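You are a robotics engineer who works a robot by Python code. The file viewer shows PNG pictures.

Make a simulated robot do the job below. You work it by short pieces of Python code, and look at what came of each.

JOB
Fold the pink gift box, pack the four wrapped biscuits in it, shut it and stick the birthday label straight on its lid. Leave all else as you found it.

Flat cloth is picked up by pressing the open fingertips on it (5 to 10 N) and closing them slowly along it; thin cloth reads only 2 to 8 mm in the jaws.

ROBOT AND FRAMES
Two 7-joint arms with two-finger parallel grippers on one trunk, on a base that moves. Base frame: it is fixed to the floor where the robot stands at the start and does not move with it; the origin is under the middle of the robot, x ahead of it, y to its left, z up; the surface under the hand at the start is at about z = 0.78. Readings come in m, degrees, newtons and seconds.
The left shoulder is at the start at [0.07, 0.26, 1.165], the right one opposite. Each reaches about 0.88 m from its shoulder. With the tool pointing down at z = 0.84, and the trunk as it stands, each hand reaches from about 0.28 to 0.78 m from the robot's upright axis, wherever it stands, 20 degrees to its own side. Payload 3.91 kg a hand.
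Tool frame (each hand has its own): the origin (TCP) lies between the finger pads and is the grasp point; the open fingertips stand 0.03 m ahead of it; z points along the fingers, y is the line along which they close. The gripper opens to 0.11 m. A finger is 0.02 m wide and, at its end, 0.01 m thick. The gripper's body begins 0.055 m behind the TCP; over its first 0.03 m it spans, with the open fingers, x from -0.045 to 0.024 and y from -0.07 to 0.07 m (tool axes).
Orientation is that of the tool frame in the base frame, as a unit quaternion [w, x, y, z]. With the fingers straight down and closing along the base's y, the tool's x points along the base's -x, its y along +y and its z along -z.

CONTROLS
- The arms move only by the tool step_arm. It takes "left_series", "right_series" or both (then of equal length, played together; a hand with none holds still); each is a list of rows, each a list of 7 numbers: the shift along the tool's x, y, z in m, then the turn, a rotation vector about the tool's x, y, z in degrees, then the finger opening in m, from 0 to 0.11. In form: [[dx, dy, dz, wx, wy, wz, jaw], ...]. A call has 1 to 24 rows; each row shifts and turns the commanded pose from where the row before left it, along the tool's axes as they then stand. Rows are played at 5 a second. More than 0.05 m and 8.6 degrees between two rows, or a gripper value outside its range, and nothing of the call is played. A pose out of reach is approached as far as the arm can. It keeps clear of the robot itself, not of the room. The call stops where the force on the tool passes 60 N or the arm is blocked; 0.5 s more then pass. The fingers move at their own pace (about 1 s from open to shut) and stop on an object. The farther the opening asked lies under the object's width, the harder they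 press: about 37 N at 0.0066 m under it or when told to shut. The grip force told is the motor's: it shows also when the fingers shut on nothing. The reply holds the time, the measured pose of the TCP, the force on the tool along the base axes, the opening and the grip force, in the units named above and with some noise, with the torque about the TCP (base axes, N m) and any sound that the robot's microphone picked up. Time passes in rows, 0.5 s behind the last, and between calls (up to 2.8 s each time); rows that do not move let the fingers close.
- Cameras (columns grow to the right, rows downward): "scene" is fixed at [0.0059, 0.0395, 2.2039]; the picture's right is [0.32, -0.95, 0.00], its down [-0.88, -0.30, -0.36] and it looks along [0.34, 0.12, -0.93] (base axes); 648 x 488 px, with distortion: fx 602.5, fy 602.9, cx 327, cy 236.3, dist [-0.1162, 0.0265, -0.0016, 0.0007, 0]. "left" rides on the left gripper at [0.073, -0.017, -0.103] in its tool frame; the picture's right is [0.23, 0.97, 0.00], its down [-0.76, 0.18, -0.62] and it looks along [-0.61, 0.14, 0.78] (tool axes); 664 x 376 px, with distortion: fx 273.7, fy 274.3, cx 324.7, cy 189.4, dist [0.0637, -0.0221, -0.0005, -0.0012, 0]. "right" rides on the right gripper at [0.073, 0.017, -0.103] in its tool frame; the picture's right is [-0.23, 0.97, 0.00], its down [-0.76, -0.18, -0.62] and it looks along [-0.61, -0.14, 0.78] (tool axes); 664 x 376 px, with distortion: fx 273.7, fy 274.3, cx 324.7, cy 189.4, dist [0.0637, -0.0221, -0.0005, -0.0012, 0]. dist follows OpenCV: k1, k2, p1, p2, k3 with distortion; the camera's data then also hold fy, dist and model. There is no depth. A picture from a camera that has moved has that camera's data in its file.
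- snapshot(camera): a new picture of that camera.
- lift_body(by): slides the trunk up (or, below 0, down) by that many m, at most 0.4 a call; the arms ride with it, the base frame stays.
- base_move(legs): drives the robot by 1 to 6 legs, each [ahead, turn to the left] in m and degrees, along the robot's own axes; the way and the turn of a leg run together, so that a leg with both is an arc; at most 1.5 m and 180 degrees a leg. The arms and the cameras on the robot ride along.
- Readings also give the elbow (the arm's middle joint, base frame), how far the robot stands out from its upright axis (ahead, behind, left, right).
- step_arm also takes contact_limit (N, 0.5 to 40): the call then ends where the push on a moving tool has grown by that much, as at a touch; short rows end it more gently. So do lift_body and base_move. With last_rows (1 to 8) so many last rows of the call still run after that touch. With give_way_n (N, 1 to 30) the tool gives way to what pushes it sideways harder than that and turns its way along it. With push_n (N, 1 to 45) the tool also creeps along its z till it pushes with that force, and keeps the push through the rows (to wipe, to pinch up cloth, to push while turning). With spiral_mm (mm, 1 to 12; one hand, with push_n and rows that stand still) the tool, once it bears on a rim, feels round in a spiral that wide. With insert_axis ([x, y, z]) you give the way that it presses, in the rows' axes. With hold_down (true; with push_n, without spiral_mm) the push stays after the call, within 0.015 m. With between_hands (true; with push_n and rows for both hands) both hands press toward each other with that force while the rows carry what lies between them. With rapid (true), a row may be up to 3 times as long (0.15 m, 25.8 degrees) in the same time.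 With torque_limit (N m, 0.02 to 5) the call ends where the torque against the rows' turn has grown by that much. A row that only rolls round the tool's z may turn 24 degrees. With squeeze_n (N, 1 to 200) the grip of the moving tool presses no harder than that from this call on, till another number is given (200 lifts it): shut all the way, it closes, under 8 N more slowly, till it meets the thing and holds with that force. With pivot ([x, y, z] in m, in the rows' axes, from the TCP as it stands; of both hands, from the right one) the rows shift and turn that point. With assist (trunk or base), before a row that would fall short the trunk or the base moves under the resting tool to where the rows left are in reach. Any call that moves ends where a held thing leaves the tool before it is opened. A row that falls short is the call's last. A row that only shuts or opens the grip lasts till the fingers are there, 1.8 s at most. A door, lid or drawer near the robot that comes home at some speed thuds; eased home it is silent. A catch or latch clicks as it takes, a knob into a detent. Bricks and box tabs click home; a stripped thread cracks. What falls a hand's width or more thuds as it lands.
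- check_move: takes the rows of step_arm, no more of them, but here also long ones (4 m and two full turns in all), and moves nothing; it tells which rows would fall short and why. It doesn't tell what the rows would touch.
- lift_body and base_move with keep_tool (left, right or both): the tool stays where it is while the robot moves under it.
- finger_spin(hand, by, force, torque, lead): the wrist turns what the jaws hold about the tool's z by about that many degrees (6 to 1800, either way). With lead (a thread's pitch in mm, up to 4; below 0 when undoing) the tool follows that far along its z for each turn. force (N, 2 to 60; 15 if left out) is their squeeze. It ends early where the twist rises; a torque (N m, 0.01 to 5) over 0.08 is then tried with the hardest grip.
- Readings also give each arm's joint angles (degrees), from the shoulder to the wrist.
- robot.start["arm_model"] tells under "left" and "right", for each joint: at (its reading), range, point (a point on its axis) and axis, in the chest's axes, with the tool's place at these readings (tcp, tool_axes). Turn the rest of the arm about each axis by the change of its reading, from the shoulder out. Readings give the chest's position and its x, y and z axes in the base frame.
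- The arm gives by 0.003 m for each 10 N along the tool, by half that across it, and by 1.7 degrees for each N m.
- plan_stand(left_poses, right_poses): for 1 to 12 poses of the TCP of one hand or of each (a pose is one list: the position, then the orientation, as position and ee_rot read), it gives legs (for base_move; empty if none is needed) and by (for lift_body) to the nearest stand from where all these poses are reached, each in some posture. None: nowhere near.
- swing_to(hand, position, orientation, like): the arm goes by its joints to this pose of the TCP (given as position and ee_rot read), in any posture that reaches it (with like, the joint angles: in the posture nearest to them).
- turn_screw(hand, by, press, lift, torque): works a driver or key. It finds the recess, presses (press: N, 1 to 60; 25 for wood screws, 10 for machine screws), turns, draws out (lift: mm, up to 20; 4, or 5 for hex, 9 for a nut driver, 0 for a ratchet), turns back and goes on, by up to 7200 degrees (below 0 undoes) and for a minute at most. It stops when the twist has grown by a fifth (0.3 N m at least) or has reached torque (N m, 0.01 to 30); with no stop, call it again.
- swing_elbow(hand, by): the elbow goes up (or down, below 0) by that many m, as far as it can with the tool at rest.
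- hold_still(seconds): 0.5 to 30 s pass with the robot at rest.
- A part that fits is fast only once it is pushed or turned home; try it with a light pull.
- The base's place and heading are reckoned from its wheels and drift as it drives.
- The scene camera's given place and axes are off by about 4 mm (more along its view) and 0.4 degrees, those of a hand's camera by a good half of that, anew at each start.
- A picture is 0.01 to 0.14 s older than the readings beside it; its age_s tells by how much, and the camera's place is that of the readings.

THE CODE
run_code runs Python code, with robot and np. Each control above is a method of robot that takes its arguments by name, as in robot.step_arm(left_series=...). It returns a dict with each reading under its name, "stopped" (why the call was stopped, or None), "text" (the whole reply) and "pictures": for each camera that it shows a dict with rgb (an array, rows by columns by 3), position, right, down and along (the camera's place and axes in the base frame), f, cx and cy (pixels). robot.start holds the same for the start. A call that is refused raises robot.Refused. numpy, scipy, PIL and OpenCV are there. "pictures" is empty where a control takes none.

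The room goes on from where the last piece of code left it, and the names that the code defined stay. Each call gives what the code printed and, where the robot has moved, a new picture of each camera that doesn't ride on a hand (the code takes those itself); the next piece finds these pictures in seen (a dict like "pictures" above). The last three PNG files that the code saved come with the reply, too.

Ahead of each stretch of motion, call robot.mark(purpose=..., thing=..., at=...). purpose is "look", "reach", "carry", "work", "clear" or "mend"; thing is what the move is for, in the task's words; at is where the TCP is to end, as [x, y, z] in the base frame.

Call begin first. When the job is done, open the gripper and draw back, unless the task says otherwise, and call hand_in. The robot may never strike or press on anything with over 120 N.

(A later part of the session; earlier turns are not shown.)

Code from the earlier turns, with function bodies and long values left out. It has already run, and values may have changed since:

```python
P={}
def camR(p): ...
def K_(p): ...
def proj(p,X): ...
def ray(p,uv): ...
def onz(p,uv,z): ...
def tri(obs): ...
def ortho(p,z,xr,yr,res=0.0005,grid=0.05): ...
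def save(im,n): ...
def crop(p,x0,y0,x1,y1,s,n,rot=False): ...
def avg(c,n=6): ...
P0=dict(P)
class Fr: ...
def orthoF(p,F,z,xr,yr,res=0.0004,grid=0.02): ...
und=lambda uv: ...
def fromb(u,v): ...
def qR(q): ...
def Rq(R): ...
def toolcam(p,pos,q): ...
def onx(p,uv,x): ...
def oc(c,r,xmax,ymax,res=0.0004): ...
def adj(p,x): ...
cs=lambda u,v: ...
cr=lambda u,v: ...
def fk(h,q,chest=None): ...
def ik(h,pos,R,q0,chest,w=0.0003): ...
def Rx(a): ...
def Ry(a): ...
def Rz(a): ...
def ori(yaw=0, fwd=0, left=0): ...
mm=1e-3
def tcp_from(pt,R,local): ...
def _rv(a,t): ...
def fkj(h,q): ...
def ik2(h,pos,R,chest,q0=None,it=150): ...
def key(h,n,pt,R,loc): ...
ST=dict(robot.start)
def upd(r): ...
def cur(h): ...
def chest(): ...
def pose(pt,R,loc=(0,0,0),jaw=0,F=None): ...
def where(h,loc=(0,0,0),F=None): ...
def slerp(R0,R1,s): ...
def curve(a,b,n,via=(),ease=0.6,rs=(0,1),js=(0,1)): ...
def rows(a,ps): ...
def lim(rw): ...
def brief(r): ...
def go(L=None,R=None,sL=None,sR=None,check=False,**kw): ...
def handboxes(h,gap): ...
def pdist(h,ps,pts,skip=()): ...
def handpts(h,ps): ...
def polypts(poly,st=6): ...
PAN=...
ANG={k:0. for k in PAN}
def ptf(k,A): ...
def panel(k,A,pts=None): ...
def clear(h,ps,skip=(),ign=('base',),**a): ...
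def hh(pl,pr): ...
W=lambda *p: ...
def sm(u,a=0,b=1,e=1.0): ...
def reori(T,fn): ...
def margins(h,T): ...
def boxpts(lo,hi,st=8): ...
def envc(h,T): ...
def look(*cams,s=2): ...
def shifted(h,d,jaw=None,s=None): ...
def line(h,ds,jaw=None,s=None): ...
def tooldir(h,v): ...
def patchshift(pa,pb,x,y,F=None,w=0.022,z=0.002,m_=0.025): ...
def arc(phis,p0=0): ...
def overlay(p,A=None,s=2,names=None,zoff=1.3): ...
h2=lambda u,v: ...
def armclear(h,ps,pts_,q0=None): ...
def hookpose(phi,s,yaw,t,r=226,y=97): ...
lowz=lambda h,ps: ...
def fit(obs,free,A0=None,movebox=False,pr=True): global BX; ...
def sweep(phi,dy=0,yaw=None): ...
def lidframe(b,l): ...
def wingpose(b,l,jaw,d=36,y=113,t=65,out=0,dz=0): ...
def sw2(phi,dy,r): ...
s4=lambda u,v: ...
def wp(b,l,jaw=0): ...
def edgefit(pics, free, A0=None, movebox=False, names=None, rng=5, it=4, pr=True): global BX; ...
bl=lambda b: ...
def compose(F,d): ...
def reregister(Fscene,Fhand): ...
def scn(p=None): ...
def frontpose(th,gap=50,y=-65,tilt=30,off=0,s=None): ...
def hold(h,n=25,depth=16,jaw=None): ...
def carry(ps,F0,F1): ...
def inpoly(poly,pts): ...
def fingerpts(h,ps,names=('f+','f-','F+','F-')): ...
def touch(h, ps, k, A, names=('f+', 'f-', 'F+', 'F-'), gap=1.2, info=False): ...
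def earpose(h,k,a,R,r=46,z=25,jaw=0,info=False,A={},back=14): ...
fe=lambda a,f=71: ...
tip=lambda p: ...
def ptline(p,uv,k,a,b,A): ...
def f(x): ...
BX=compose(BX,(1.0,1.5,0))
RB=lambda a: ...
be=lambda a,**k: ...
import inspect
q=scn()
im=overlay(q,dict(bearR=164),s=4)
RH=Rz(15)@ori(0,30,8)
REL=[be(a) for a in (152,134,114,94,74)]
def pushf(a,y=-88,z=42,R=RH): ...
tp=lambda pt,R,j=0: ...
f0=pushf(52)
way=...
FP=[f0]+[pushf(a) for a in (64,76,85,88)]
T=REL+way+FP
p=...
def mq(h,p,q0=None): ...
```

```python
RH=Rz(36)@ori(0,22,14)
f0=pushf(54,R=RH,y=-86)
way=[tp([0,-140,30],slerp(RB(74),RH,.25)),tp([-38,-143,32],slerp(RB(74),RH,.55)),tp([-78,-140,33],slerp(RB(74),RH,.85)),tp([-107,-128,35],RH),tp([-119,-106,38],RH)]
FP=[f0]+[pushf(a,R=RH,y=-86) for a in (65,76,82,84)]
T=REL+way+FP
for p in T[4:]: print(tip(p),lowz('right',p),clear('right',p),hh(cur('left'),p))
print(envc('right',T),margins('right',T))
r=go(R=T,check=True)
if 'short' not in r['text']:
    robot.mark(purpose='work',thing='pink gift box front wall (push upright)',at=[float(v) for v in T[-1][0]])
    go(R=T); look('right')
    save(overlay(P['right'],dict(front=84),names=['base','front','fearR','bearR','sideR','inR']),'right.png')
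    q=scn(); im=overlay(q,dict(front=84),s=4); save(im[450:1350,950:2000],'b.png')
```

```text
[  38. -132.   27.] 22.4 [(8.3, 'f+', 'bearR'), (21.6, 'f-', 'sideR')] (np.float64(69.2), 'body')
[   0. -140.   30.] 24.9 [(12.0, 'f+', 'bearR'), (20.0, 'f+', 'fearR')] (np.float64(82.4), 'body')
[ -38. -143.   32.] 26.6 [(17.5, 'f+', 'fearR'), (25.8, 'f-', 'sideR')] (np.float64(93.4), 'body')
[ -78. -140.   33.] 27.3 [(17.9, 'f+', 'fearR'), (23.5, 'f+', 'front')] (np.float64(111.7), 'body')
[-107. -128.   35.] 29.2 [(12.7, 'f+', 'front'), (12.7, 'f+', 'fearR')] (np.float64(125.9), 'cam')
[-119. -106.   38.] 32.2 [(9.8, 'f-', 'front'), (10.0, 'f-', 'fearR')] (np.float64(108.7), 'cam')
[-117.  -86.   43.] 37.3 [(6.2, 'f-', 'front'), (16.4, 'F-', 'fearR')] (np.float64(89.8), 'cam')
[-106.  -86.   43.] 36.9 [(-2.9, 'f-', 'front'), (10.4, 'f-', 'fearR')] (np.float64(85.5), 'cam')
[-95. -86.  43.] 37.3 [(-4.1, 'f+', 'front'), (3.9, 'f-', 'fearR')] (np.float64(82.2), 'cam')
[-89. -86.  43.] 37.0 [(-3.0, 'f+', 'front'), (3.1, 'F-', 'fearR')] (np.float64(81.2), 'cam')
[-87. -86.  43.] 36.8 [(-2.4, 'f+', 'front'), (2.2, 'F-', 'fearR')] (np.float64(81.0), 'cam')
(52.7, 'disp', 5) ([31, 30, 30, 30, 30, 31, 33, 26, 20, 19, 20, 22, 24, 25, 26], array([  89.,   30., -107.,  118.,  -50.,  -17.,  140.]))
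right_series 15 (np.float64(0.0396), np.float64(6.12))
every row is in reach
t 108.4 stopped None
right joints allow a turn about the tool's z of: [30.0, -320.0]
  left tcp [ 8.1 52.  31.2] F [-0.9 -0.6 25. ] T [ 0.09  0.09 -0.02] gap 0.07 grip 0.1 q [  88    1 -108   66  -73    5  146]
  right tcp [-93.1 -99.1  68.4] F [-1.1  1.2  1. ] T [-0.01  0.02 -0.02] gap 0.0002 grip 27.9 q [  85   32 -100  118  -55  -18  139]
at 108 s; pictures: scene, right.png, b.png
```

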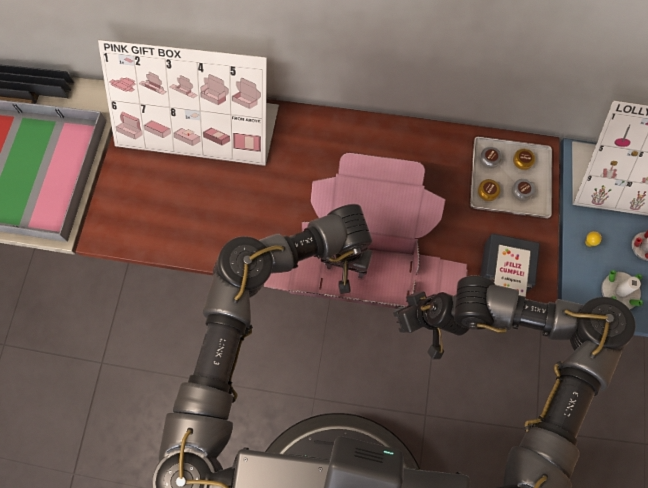

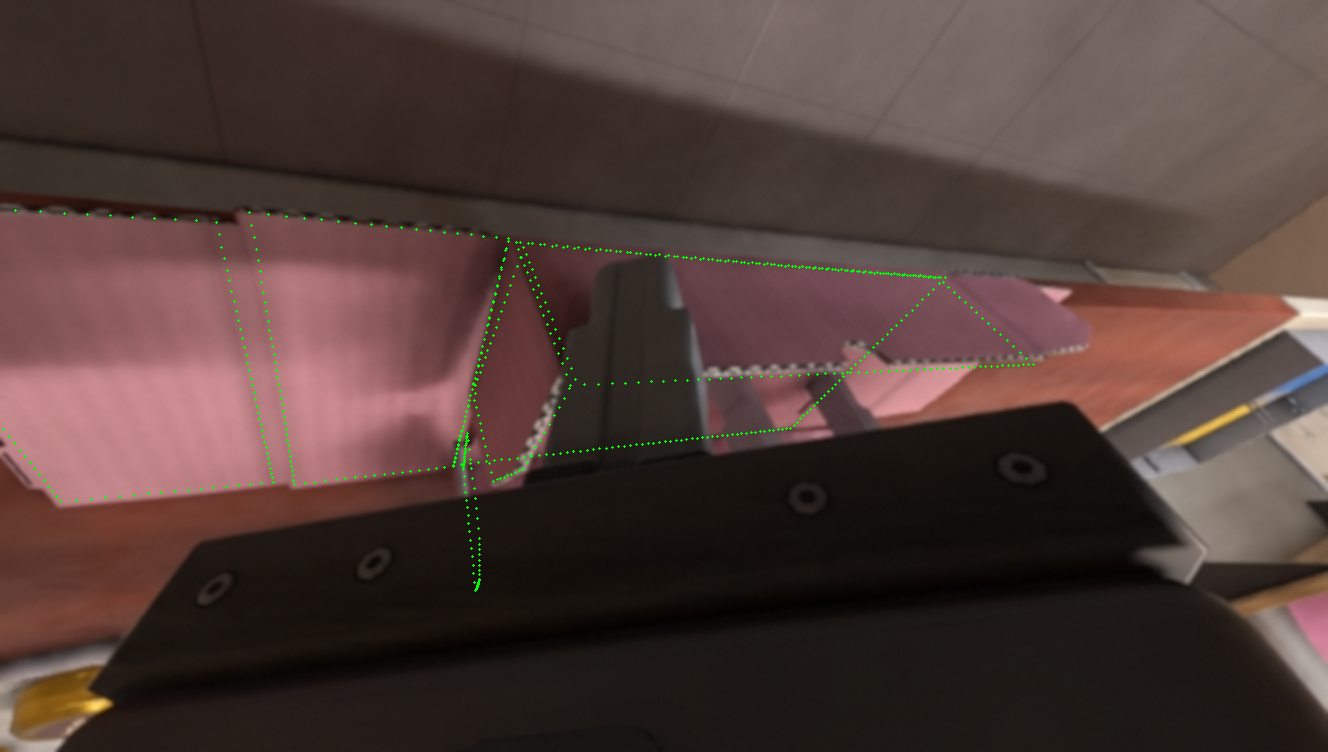

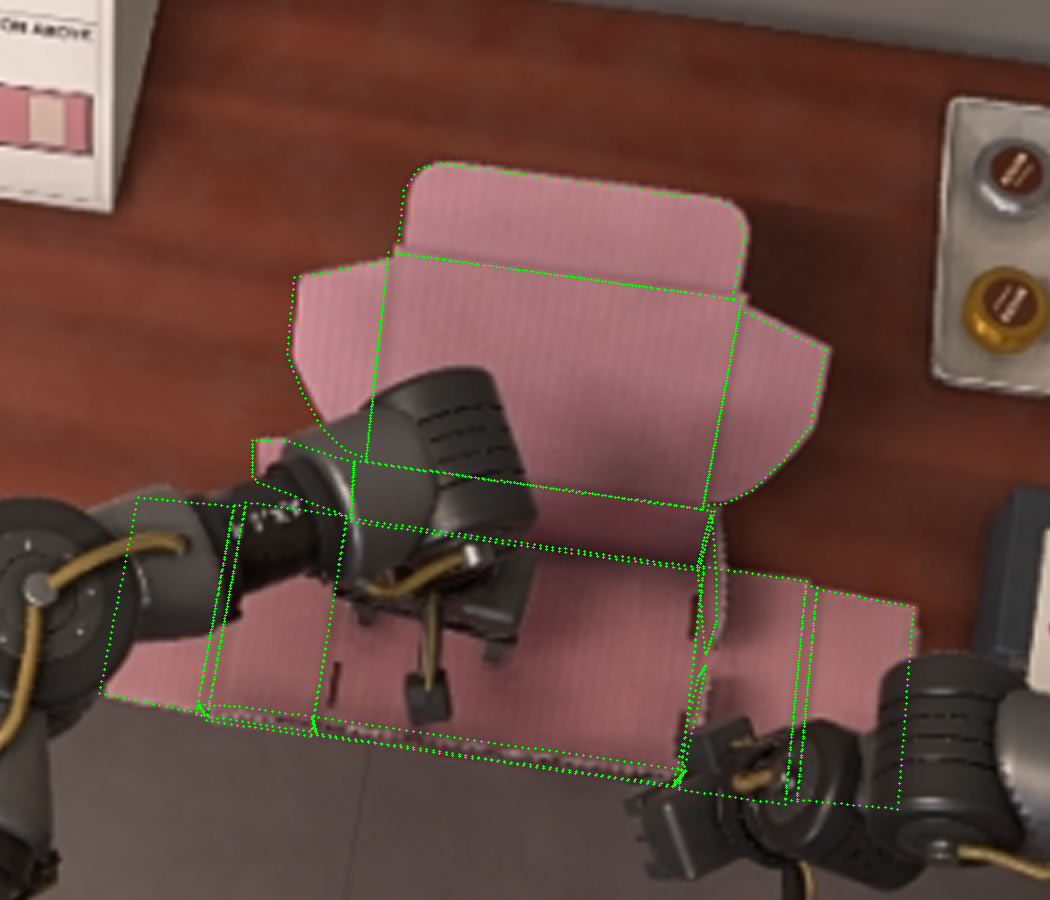

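```python
q=scn()
im=orthoF(q,BX,0.0,(-0.12,0.04),(-0.52,0.42),res=0.0007,grid=0.02)
save(im,'a.png')
q0=scn(dict(P0['scene'])) if isinstance(P0,dict) and 'scene' in P0 else None
if q0 is not None: save(orthoF(q0,BX,0.0,(-0.12,0.04),(-0.52,0.42),res=0.0007,grid=0.02),'b.png')
p=P['right']
for uv in [(1290,312),(1200,305),(1100,300)]: print(BX.l(onz(p,h2(*uv),0.78))*1000)
for uv in [(1290,298),(1100,284),(0,192),(230,206)]: print(BX.l(onz(p,h2(*uv),0.78-0.03))*1000,BX.l(onz(p,h2(*uv),0.78-0.02))*1000)
```

```text
[[-55.5122146  696.73386685  -0.8       ]]
[[-57.36605945 463.82695075  -0.8       ]]
[[-56.58260216 299.22179593  -0.8       ]]
[[-49.82545304 802.49893041 -30.8       ]] [[-57.4758455  746.14677591 -20.8       ]]
[[-46.40296325 365.09803779 -30.8       ]] [[-54.25373568 334.35483485 -20.8       ]]
[[ -41.35541196 -231.93304904  -30.8       ]] [[ -49.50170847 -227.72127032  -20.8       ]]
[[ -44.32870984 -184.24804329  -30.8       ]] [[ -52.30092568 -182.82812673  -20.8       ]]
at 108 s; pictures: a.png, b.png
```

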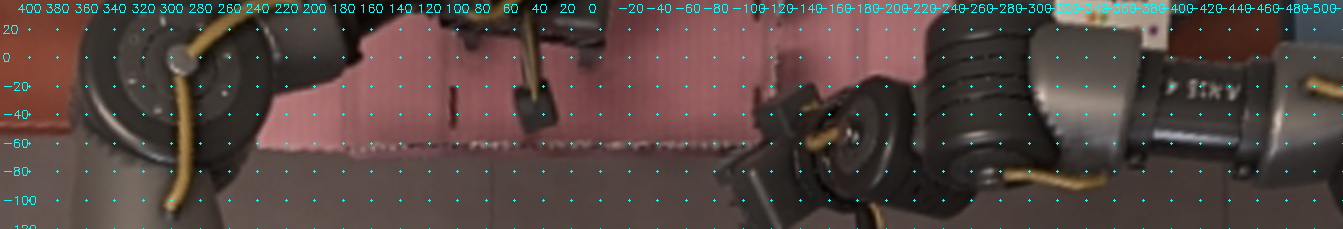

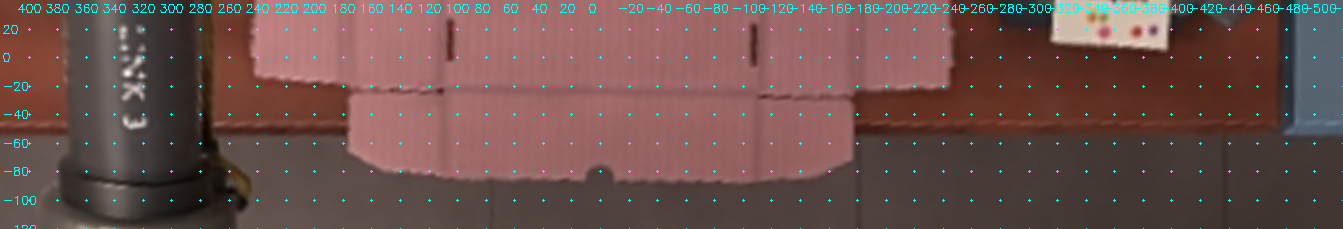

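```python
from scipy.optimize import minimize
ANG['front']=71.; ANG['bearR']=76.
def chain(th):
    a=np.radians(np.cumsum(th)); d=np.c_[np.cos(a),np.sin(a)]; L=np.array([64,7,64.])
    pts=np.vstack([[112,1.2],np.array([112,1.2])+np.cumsum(d*L[:,None],0)]); return pts,d
def fing(u,z,lean,gap):
    # (u,z): inner finger's pad-side tip corner. returns origin,ey(outward),ez(up along finger)
    a=np.radians(lean); return np.array([u,z]),np.array([np.cos(a),-np.sin(a)]),np.array([np.sin(a),np.cos(a)]),gap
def rects(f):
    g=f[3]; return [(-9,0,0,27),(-14,0,27,85),(g,g+9,0,27),(g,g+14,27,85)]
def contacts(th,f):
    pts,d=chain(th); o,ey,ez,g=f; out=[]; L=[64,7,64.]
    cs=[o+ey*y+ez*z for y,z in((-9,0),(0,0),(-14,27),(g,0),(g+9,0))]
    for ci,c in enumerate(cs):
        for i in range(3):
            r=c-pts[i]; s=r@d[i]; n=r@np.array([d[i][1],-d[i][0]])  # outer face is on the right-hand side
            pen=1.2-n if (0<=s<=L[i] and -3<n<1.2) else 0
            out.append((pen,s))
    for c in pts[1:]:
        l=np.array([(c-o)@ey,(c-o)@ez])
        for (y0,y1,z0,z1) in rects(f):
            q=np.maximum([y0-l[0],z0-l[1]],[l[0]-y1,l[1]-z1]); dd=np.linalg.norm(np.maximum(q,0))+min(q.max(),0)
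            out.append((max(0,1.2-dd),l[1]))
    return np.array(out)
def simroll(path,th0,tp0,mu=0.8,kk=(230,230,230),stop=96,sub=6,pr=True):
    th=np.array(th0,float); tpl=np.array(tp0,float); k=np.array(kk)*np.pi/180; KC=8.; f=fing(*path[0]); c0=contacts(th,f); res=[]
    for a,b in zip(path[:-1],path[1:]):
        for s in np.arange(1,sub+1)/sub:
            f=fing(*(np.array(a)*(1-s)+np.array(b)*s)); N=KC*c0[:,0]; s0=c0[:,1].copy(); t0=th.copy()
            for it in range(2):
                def E(x):
                    c=contacts(x,f); pts,d=chain(x); r=np.pi/180
                    e=(0.5*k*(x-tpl)**2*r).sum()+(k*10*np.sqrt((x-t0)**2+.01)*r).sum()+0.5*KC*(c[:,0]**2).sum()+(mu*N*np.sqrt((c[:,1]-s0)**2+.01)).sum()
                    e+=0.5*60*max(0,x[0]-stop)**2*r+0.5*5*max(0,2.4-pts[3,1])**2*(pts[3,0]<104)+0.5*5*max(0,pts[3,0]-107.5)**2*(pts[3,1]<30)
                    return e
                th=minimize(E,th,method='Nelder-Mead',options=dict(xatol=.02,fatol=.002,initial_simplex=th+np.vstack([np.zeros(3),np.eye(3)*0.7]))).x
                c=contacts(th,f); N=0.5*N+0.5*KC*c[:,0]
            tpl=np.maximum(tpl,0.63*(th-28)); c0=c
        pts,d=chain(th); act=[(int(i),round(KC*c[i,0],1),round(c[i,1])) for i in np.nonzero(c[:,0]>0.02)[0]]
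        res.append(th.copy())
        if pr: print(np.round(b,0),'th',th.round(0),'sum',th.sum().round(0),'end',pts[3].round(0),act)
    return res
def rollpose(phi,d,lean,gap,t1=92):
    th=[t1,phi/2,phi/2]; pts,dd=chain(th); n=np.array([dd[2][1],-dd[2][0]]); c=pts[2]+dd[2]*d+n*1.2
    a=np.radians(lean); ey=np.array([np.cos(a),-np.sin(a)])
    if (n@ey)>0: c=c+ey*9
    return [c[0],c[1],lean,gap]
path=[rollpose(20,40,15,0),rollpose(35,40,15,20),rollpose(55,40,15,45),rollpose(75,40,15,70),rollpose(95,39,15,75),rollpose(115,38,12,66),rollpose(132,38,8,48),rollpose(147,40,5,35),rollpose(160,44,2,24),rollpose(170,48,0,16),[104,14,0,10]]
for mu in (0.9,0.35):
    print('mu',mu); simroll(path,[92,10,9],[41,0,0],mu,sub=8)
```

```text
mu 0.9
[ 93. 102.  15.  20.] th [92. 19. 15.] sum 126.0 end [ 69. 124.] [(2, np.float64(2.5), 40)]
[82. 92. 15. 45.] th [93. 29. 24.] sum 145.0 end [ 53. 108.] [(2, np.float64(3.5), 39)]
[67. 81. 15. 70.] th [99. 37. 26.] sum 162.0 end [36. 90.] [(2, np.float64(3.3), 41)]
[66. 66. 15. 75.] th [97. 54. 33.] sum 184.0 end [34. 63.] [(5, np.float64(5.0), 32)]
[69. 53. 12. 66.] th [96. 67. 44.] sum 207.0 end [42. 38.] [(5, np.float64(5.4), 33)]
[75. 42.  8. 48.] th [96. 80. 50.] sum 225.0 end [54. 20.] [(5, np.float64(5.5), 33)]
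[81. 33.  5. 35.] th [92. 89. 56.] sum 237.0 end [68. 11.] [(5, np.float64(5.1), 38)]
[88. 25.  2. 24.] th [90. 91. 67.] sum 248.0 end [81.  6.] [(5, np.float64(4.9), 44), (9, np.float64(8.9), 23)]
[95. 18.  0. 16.] th [92. 95. 74.] sum 261.0 end [93.  1.] [(5, np.float64(6.1), 47), (9, np.float64(13.8), 17), (18, np.float64(1.3), 47)]
[104  14   0  10] th [89. 96. 83.] sum 268.0 end [104.   1.] [(5, np.float64(4.4), 51), (18, np.float64(2.5), 51)]
mu 0.35
[ 93. 102.  15.  20.] th [93. 19. 14.] sum 126.0 end [ 69. 124.] [(2, np.float64(2.5), 40)]
[82. 92. 15. 45.] th [94. 28. 23.] sum 144.0 end [ 52. 109.] [(2, np.float64(3.4), 38)]
[67. 81. 15. 70.] th [98. 38. 27.] sum 162.0 end [37. 89.] [(2, np.float64(3.3), 43)]
[66. 66. 15. 75.] th [96. 54. 35.] sum 185.0 end [35. 63.] [(5, np.float64(4.9), 33)]
[69. 53. 12. 66.] th [95. 67. 45.] sum 207.0 end [43. 39.] [(5, np.float64(5.3), 34)]
[75. 42.  8. 48.] th [83. 75. 56.] sum 214.0 end [60. 32.] [(5, np.float64(4.3), 46)]
[81. 33.  5. 35.] th [84. 77. 68.] sum 229.0 end [70. 19.] [(5, np.float64(4.7), 46), (18, np.float64(4.6), 35)]
[88. 25.  2. 24.] th [90. 82. 76.] sum 248.0 end [82.  7.] [(5, np.float64(4.9), 45), (9, np.float64(10.0), 23), (18, np.float64(0.5), 41)]
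[95. 18.  0. 16.] th [92. 89. 80.] sum 261.0 end [93.  2.] [(5, np.float64(5.5), 48), (9, np.float64(13.8), 17), (18, np.float64(1.3), 47)]
[104  14   0  10] th [89. 91. 89.] sum 268.0 end [104.   1.] [(5, np.float64(4.6), 51), (18, np.float64(2.9), 51)]
at 108 s; pictures: none, as the robot has not moved
```

```python
def sideA(S,th): return {'side'+S:th,'top'+S:0.12*th,'in'+S:0.08*th}
def forced(h,ps,S,th0=0):
    fp=BX.l(fingerpts(h,ps))*1000
    for th in np.arange(th0,115,1.0):
        A=dict(ANG,**sideA(S,th)); R,t=ptf('in'+S,A); l=(fp-t)@R
        poly=np.array(PAN['in'+S][3],float); m=inpoly(poly,l[:,:2])
        if not m.any(): return th,None
        if l[m][:,2].max()<=-1.2: 
            i=l[m][:,2].argmax(); return th,dict(contact=l[m][i].round(0),over=(l[m][:,0].max()+64).round(0),depth=l[m][:,2].min().round(0))
    return None,None
def tablegap(h,ps):
    l=BX.l(fingerpts(h,ps))*1000; q=np.c_[-49-l[:,0],l[:,2]+0.8]; d=np.linalg.norm(np.maximum(q,0),axis=1)+np.minimum(q.max(1),0); return d.min().round(1)
def hookpath(S):
    s=1 if S=='R' else -1; Ro=lambda yaw,f,l: Rz(s*yaw)@ori(0,f,s*l); t=lambda x,u,z,R,j=0: tp([x,-s*u,z],R,j)
    app=[t(-97,196,-8,Ro(22,36,8)),t(-80,208,-23,Ro(20,38,7)),t(-67,210,-24,Ro(20,38,7))]
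    up=[t(-63,210,-12,Ro(20,38,7)),t(-58,211,8,Ro(20,38,8)),t(-52,207,30,Ro(20,36,10)),t(-46,196,53,Ro(19,32,13)),t(-41,179,75,Ro(17,26,16)),t(-35,158,92,Ro(14,19,19)),t(-26,136,102,Ro(10,12,19)),t(-13,118,106,Ro(6,5,17)),t(0,107,107,Ro(3,0,15))]
    return app,up
print(np.round(path[0]))
app,up=hookpath('R')
c=cur('right')
lead=[tp([-99,-104,40],slerp(RH,app[0][1].copy() if False else Rz(22)@ori(0,36,8),.15)),tp([-106,-135,30],slerp(RH,Rz(22)@ori(0,36,8),.45)),tp([-105,-169,12],slerp(RH,Rz(22)@ori(0,36,8),.8))]
th=0
for p in lead+app: print(tip(p),'table',tablegap('right',p),clear('right',p))
for p in up:
    th,i=forced('right',p,'R',th); print(tip(p),'table',tablegap('right',p),th,i,clear('right',p,skip=('f+','f-','F+','F-'),**sideA('R',th)),hh(cur('left'),p))
T=lead+app+up
print(envc('right',T),margins('right',T)); r=go(R=T,check=True)
```

```text
[103. 107.  15.   0.]
[ -99. -104.   40.] table 56.6 [(2.8, 'f-', 'front'), (2.8, 'f-', 'fearR')]
[-106. -135.   30.] table 55.8 [(25.2, 'f+', 'front'), (25.2, 'f+', 'fearR')]
[-105. -169.   12.] table 47.4 [(28.2, 'f-', 'sideR'), (30.8, 'f-', 'topR')]
[ -97. -196.   -8.] table 36.9 [(21.7, 'f-', 'inR'), (25.0, 'f+', 'sideR')]
[ -80. -208.  -23.] table 20.3 [(15.4, 'f-', 'inR'), (23.7, 'f+', 'topR')]
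[ -67. -210.  -24.] table 7.3 [(5.5, 'f-', 'inR'), (22.0, 'f+', 'topR')]
[ -63. -210.  -12.] table 3.3 4.0 {'contact': array([ -63., -222.,   -2.]), 'over': np.float64(12.0), 'depth': np.float64(-22.0)} [(57.3, 'body', 'inR'), (65.1, 'body', 'front')] (np.float64(172.6), 'body')
[ -58. -211.    8.] table 9.6 17.0 {'contact': array([ -64., -211.,   -2.]), 'over': np.float64(17.0), 'depth': np.float64(-34.0)} [(47.2, 'body', 'inR'), (76.6, 'body', 'front')] (np.float64(172.7), 'body')
[ -52. -207.   30.] table 24.8 32.0 {'contact': array([ -62., -219.,   -2.]), 'over': np.float64(23.0), 'depth': np.float64(-41.0)} [(38.5, 'body', 'inR'), (82.2, 'body', 'topR')] (np.float64(167.3), 'body')
[ -46. -196.   53.] table 46.7 45.0 {'contact': array([ -62., -242.,   -1.]), 'over': np.float64(29.0), 'depth': np.float64(-39.0)} [(38.0, 'body', 'inR'), (89.2, 'body', 'topR')] (np.float64(155.7), 'body')
[ -41. -179.   75.] table 69.1 55.0 {'contact': array([ -48., -242.,   -1.]), 'over': np.float64(34.0), 'depth': np.float64(-34.0)} [(44.0, 'body', 'inR'), (99.3, 'body', 'topR')] (np.float64(142.0), 'body')
[ -35. -158.   92.] table 86.8 66.0 {'contact': array([ -28., -216.,   -2.]), 'over': np.float64(40.0), 'depth': np.float64(-36.0)} [(50.8, 'body', 'inR'), (107.9, 'body', 'topR')] (np.float64(128.3), 'body')
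[ -26. -136.  102.] table 97.9 77.0 {'contact': array([ -18., -220.,   -1.]), 'over': np.float64(49.0), 'depth': np.float64(-40.0)} [(57.2, 'body', 'inR'), (113.3, 'body', 'topR')] (np.float64(102.7), 'wrist')
[ -13. -118.  106.] table 103.3 86.0 {'contact': array([  -4., -221.,   -2.]), 'over': np.float64(62.0), 'depth': np.float64(-43.0)} [(64.6, 'body', 'inR'), (116.9, 'body', 'topR')] (np.float64(76.8), 'wrist')
[   0. -107.  107.] table 105.5 91.0 {'contact': array([  10., -222.,   -1.]), 'over': np.float64(75.0), 'depth': np.float64(-44.0)} [(67.7, 'body', 'inR'), (106.4, 'body', 'wingR')] (np.float64(59.8), 'wrist')
(32.1, 'label', 6) ([20, 15, 12, 14, 18, 20, 19, 18, 18, 19, 22, 18, 13, 12, 12], array([  98.,   22., -104.,   90.,  -66.,   14.,  159.]))
right_series 15 (np.float64(0.0383), np.float64(7.84))
every row is in reach
at 108 s; pictures: scene
```

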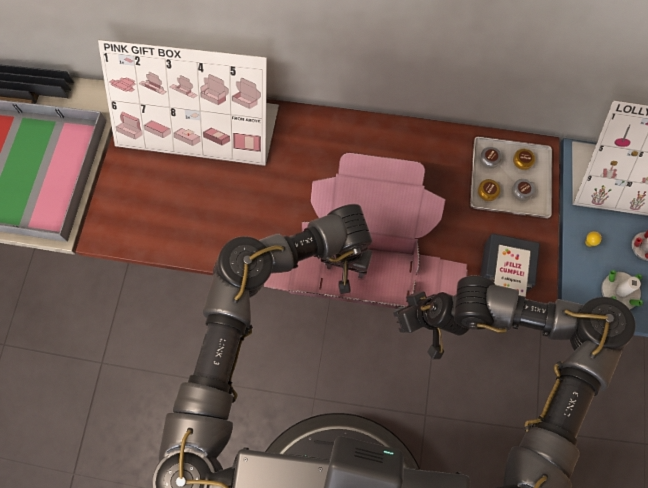

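```python
def hookpath(S):
    s=1 if S=='R' else -1; Ro=lambda yaw,f,l: Rz(s*yaw)@ori(0,f,s*l); t=lambda x,u,z,R,j=0: tp([x,-s*u,z],R,j)
    app=[t(-97,196,-8,Ro(22,36,8)),t(-80,208,-23,Ro(20,38,7)),t(-66,210,-25,Ro(20,38,7))]
    up=[t(-63,210,-14,Ro(20,38,7)),t(-62.5,210,5,Ro(20,38,8)),t(-62,205,28,Ro(20,38,10)),t(-60,194,52,Ro(19,35,14)),t(-55,178,74,Ro(17,29,18)),t(-45,158,91,Ro(14,21,21)),t(-31,136,101,Ro(10,13,20)),t(-15,117,106,Ro(6,6,17)),t(0,103,107,Ro(3,0,15))]
    return app,up
app,up=hookpath('R'); th=0
for p in up:
    th,i=forced('right',p,'R',th); print(tip(p),'table',tablegap('right',p),th,i)
lead[0]=tp([-102,-100,41],lead[0][1])
T=lead+app+up
r=go(R=T,check=True)
if 'short' not in r['text']:
    robot.mark(purpose='reach',thing='pink gift box right side wall (hook its front edge)',at=[float(v) for v in app[-1][0]])
    go(R=lead+app); look('right')
    save(overlay(P['right'],{},names=['base','front','fearR','bearR','sideR','inR']),'right.png')
```

```text
[ -63. -210.  -14.] table 3.3 3.0 {'contact': array([ -63., -222.,   -1.]), 'over': np.float64(12.0), 'depth': np.float64(-22.0)}
[ -63. -210.    5.] table 11.0 13.0 {'contact': array([ -64., -216.,   -2.]), 'over': np.float64(12.0), 'depth': np.float64(-23.0)}
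[ -62. -205.   28.] table 27.6 26.0 {'contact': array([ -63., -209.,   -2.]), 'over': np.float64(13.0), 'depth': np.float64(-25.0)}
[ -60. -194.   52.] table 47.9 41.0 {'contact': array([ -62., -218.,   -3.]), 'over': np.float64(15.0), 'depth': np.float64(-27.0)}
[ -55. -178.   74.] table 68.5 55.0 {'contact': array([ -60., -234.,   -2.]), 'over': np.float64(20.0), 'depth': np.float64(-32.0)}
[ -45. -158.   91.] table 85.3 66.0 {'contact': array([ -38., -215.,   -3.]), 'over': np.float64(30.0), 'depth': np.float64(-38.0)}
[ -31. -136.  101.] table 96.6 77.0 {'contact': array([ -23., -219.,   -1.]), 'over': np.float64(44.0), 'depth': np.float64(-40.0)}
[ -15. -117.  106.] table 103.2 87.0 {'contact': array([  -6., -221.,   -3.]), 'over': np.float64(60.0), 'depth': np.float64(-46.0)}
[   0. -103.  107.] table 105.5 93.0 {'contact': array([  10., -223.,   -2.]), 'over': np.float64(75.0), 'depth': np.float64(-46.0)}
right_series 15 (np.float64(0.0383), np.float64(15.03))
every row is in reach
Traceback (most recent call last):
  File "code80", line 15, in <module>
    go(R=lead+app); look('right')
    ~~^^^^^^^^^^^^
  File "code13", line 44, in go
    r=upd(robot.step_arm(**a,**kw)); brief(r); return r
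          ~~~~~~~~~~~~~~^^^^^^^^^^
Refused: row 2 steps farther than a row can; nothing moved
at 108 s; pictures: scene
```

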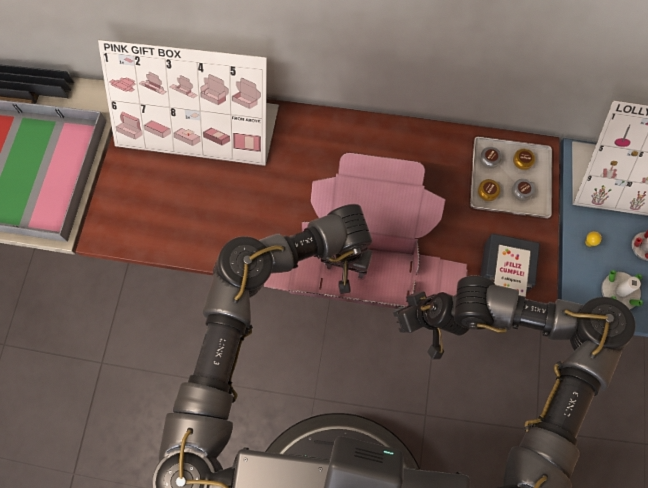

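```python
lead[0]=tp([-102,-100,41],slerp(RH,Rz(22)@ori(0,36,8),.15))
T=lead+app+up
r=go(R=T,check=True)
if 'short' not in r['text']:
    robot.mark(purpose='reach',thing='pink gift box right side wall (hook its front edge)',at=[float(v) for v in app[-1][0]])
    go(R=lead+app); look('right')
    save(overlay(P['right'],{},names=['base','front','fearR','bearR','sideR','inR']),'right.png')
```

```text
right_series 15 (np.float64(0.0383), np.float64(8.12))
every row is in reach
t 110.2 stopped None
right joints allow a turn about the tool's z of: [60.0, -290.0]
  left tcp [ 8.1 52.  31.2] F [-1.   1.3 26.2] T [ 0.06  0.13 -0.01] gap 0.07 grip 0.0 q [  88    1 -108   65  -73    5  146]
  right tcp [ -82.1 -219.6   -2.1] F [-1.4  0.9 -0.6] T [-0.02  0.02  0.02] gap 0.0002 grip 28.0 q [  66   51 -102  123  -28  -47  115]
at 110 s; pictures: scene, right.png
```

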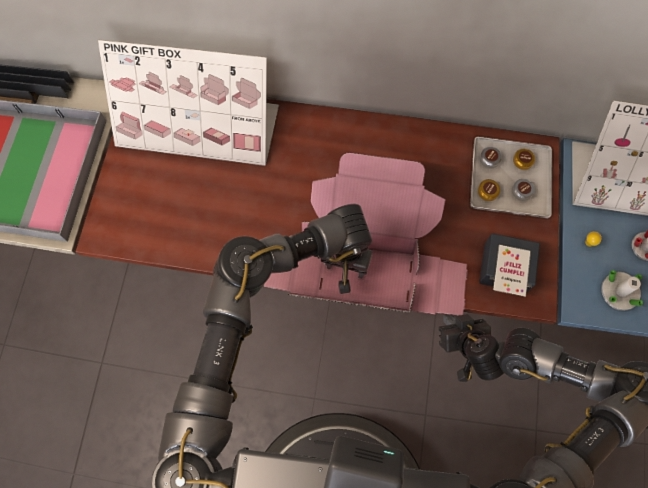

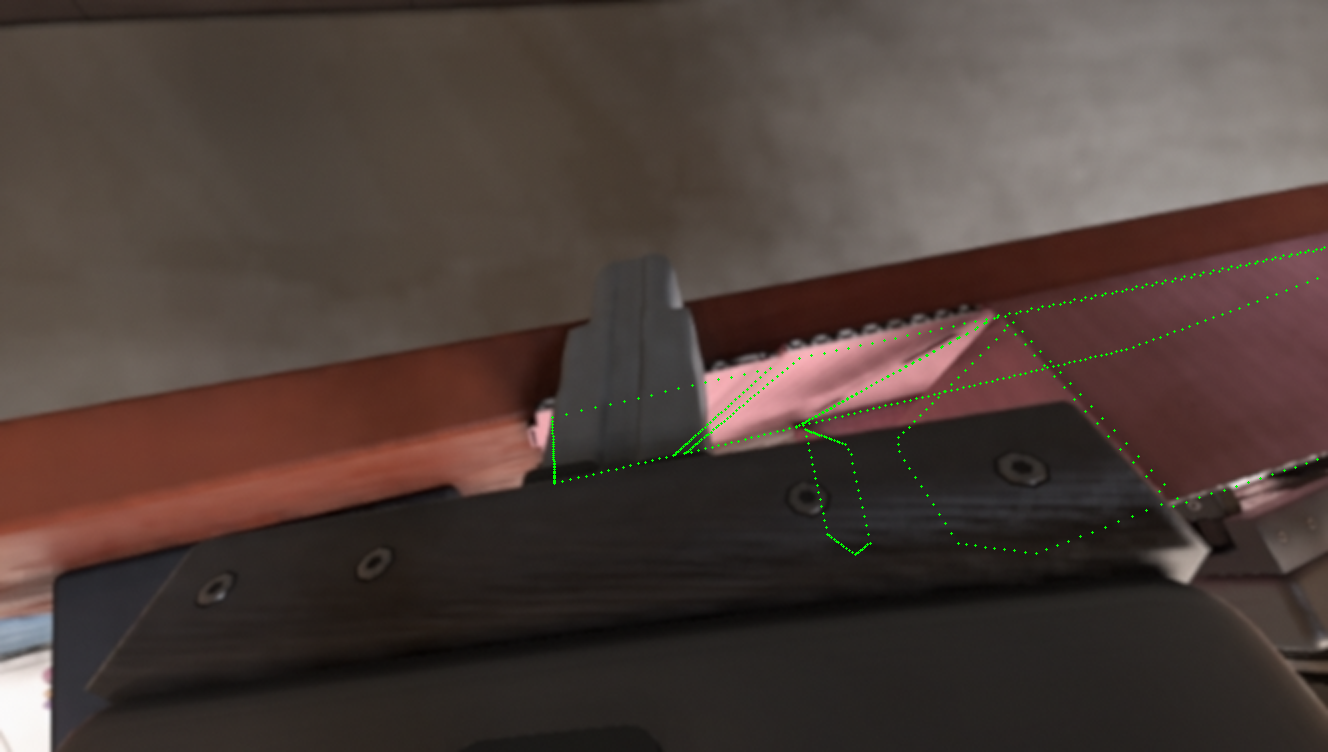

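```python
robot.mark(purpose='work',thing='pink gift box right side wall (fold up)',at=[float(v) for v in up[-1][0]])
go(R=up); look('right','left')
A=sideA('R',93)
save(overlay(P['right'],A,names=['base','front','fearR','bearR','sideR','inR']),'right.png')
q=scn(); im=overlay(q,A,s=4); save(im[450:1350,950:2000],'b.png')
```

```text
t 112.3 stopped None
right joints allow a turn about the tool's z of: [20.0, -350.0]
  left tcp [ 9.5 52.2 32.4] F [ 3.  -0.4 25.2] T [-0.03  0.05  0.29] gap 0.0701 grip 0.1 q [  88    1 -108   65  -73    5  146]
  right tcp [   0.8 -111.1  136.1] F [-0.2 -2.  -0.2] T [-0.04  0.01  0.01] gap 0.0002 grip 27.5 q [ 95  22 -98  88 -71  11 157]
at 112 s; pictures: scene, left.png, right.png, b.png
```

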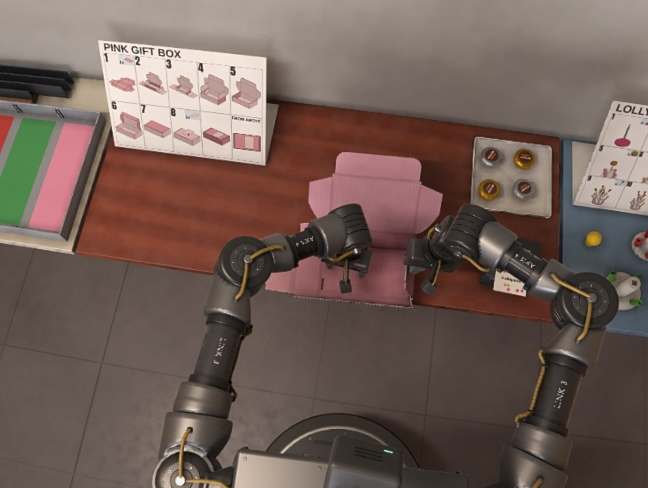

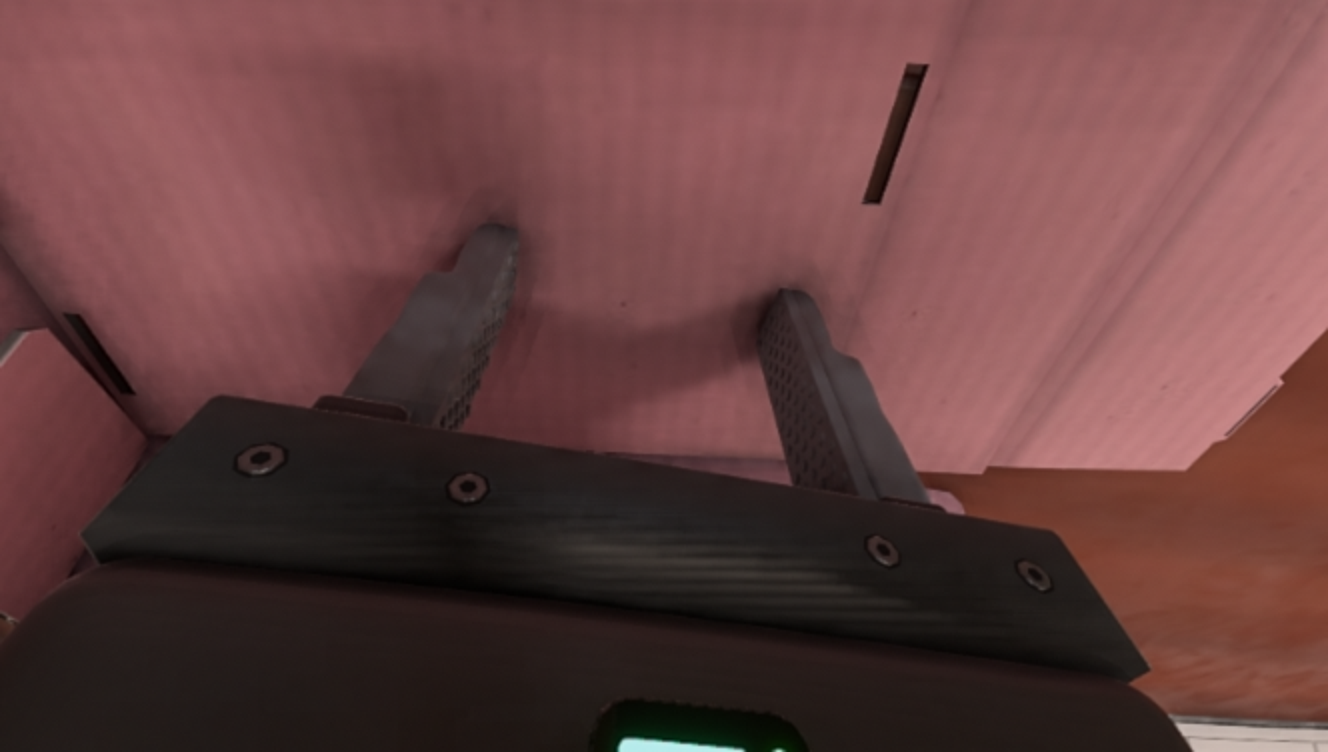

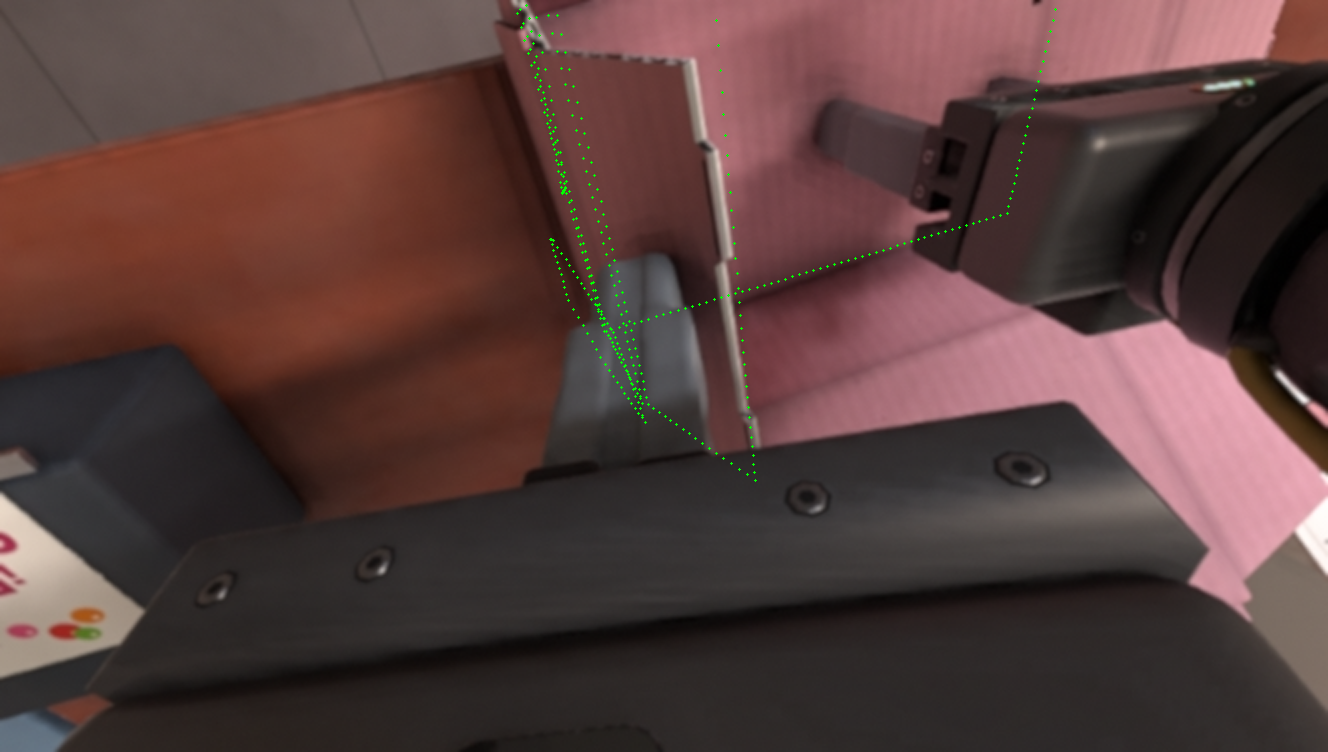

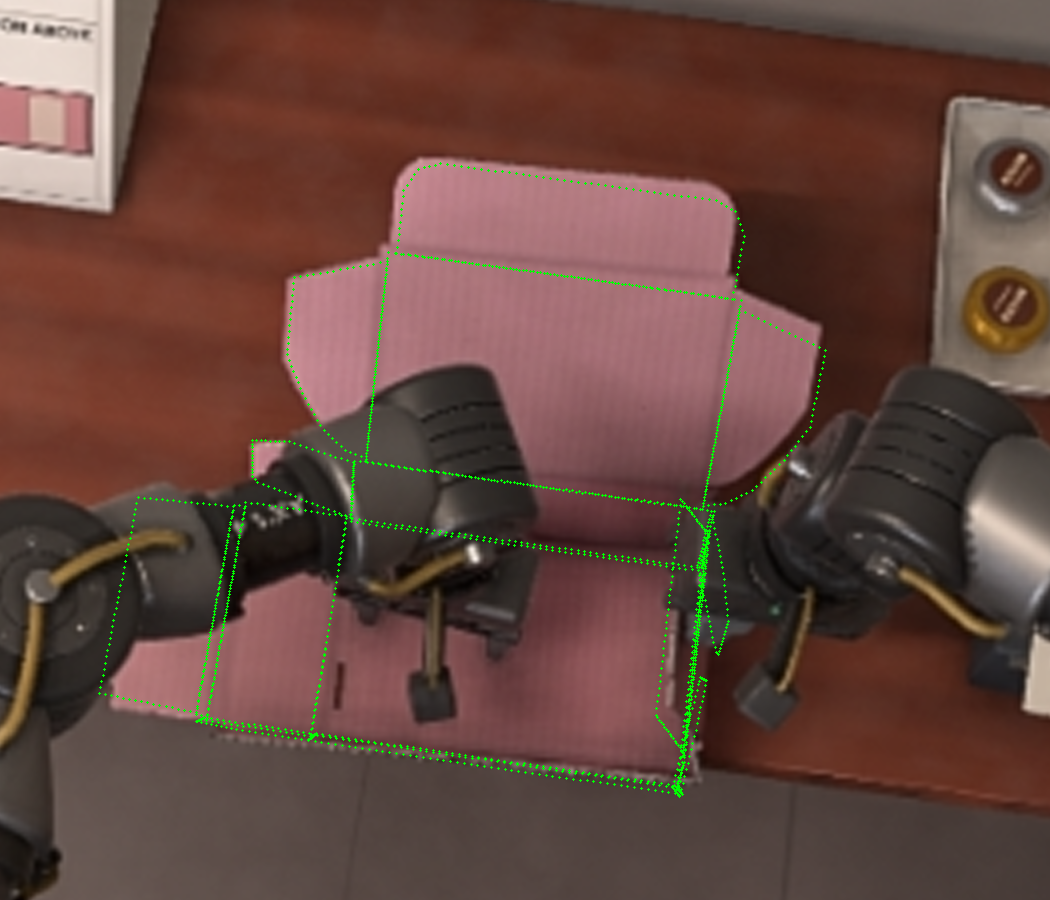

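```python
pl=P['left']; pr_=P['right']
obs=[(pl,h2(907,65),'base',(-50,104)),(pl,h2(928,65),'base',(-50,109)),(pl,h2(863,203),'base',(-21,104)),(pl,h2(881,204),'base',(-21,109)),
     (pl,h2(79,314),'base',(25,-104)),(pl,h2(64,313),'base',(25,-109)),(pl,h2(134,393),'base',(54,-104)),
     (pl,h2(983,473),'sideL',(73.5,176)),(pl,h2(1186,469),'inL',(66.5,243.5))]
a,dL=fit(obs,[],movebox=True)
obs2=[(q,s4(111,707),'inL',(-62.5,243.5)),(q,s4(822,326),'wingR',(249,-155)),(q,s4(287,278),'wingL',(249,155)),(q,s4(380,245),'lid',(273,102)),(q,s4(741,276),'lid',(273,-102)),(q,s4(339,685),'base',(-35.5,106.5))]
a,dS=fit(obs2,[],movebox=True)
a,dS2=fit(obs2,['lid'],movebox=True)
```

```text
{} [ 6.41 -2.43  2.96] res [ 0.8  0.2  2.4  0.8  0.5  0.8  1.8  0.8 -3.8  3.2 -6.1  3.2 -2.4  3.4
  2.   1.9  4.7  1.8]
{} [ 7.46 -5.61  3.15] res [ 0.4 -0.7 -0.1 -0.3  0.3  0.2  0.4  0.8 -1.3  0.7  0.5 -0.6]
{'lid': -26.9} [ 5.67 -5.47  2.97] res [ 0.1 -0.3 -0.2 -0.3  0.6 -0.2  0.6  0.4 -1.4  0.5  0.3 -0. ]
at 112 s; pictures: none, as the robot has not moved
```

```python
B_old=BX
BX=compose(B_old,(6.2,-4.0,3.0)) if False else Fr(B_old.w([6.2*mm,-4.0*mm,0]),B_old.yaw+3.0)
ANG['lid']=-26.; ANG.update(bearR=88.,fearR=88.)
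obs=[(pr_,h2(693,60),'inR',(-62.5,-243.5,0)),(pr_,h2(497,22),'sideR',(-69.5,-176,-1.2)),(pr_,h2(540,49),'inR',(-65.5,-183,0)),(pr_,h2(709,146),'inR',(-48,-247,0)),(pr_,h2(727,259),'inR',(-23,-247,0)),(pr_,h2(750,413),'inR',(27,-247,0))]
a,_=fit(obs,['sideR','topR','inR'],A0=sideA('R',90))
save(overlay(pr_,a,names=['base','back','lid','sideR','inR'],zoff=0),'right.png')
save(overlay(pl,a,names=['base','back','sideL','inL','bearR','sideR']),'left.png')
save(overlay(q,a,s=4)[450:1350,950:2000],'b.png')
print(where('right'),where('left'),tip(cur('right')))
```

```text
{'sideR': 90.7, 'topR': 65.1, 'inR': -42.9} [] res [-2.4  3.2  4.8 11.6  0.2  3.2  1.4 -0.1  0.4 -1.7  0.7 -1.3]
[ -11.  -106.7  136.1] [ 6.2 56.  32.4] [-11. -99. 107.]
at 112 s; pictures: right.png, left.png, b.png
```

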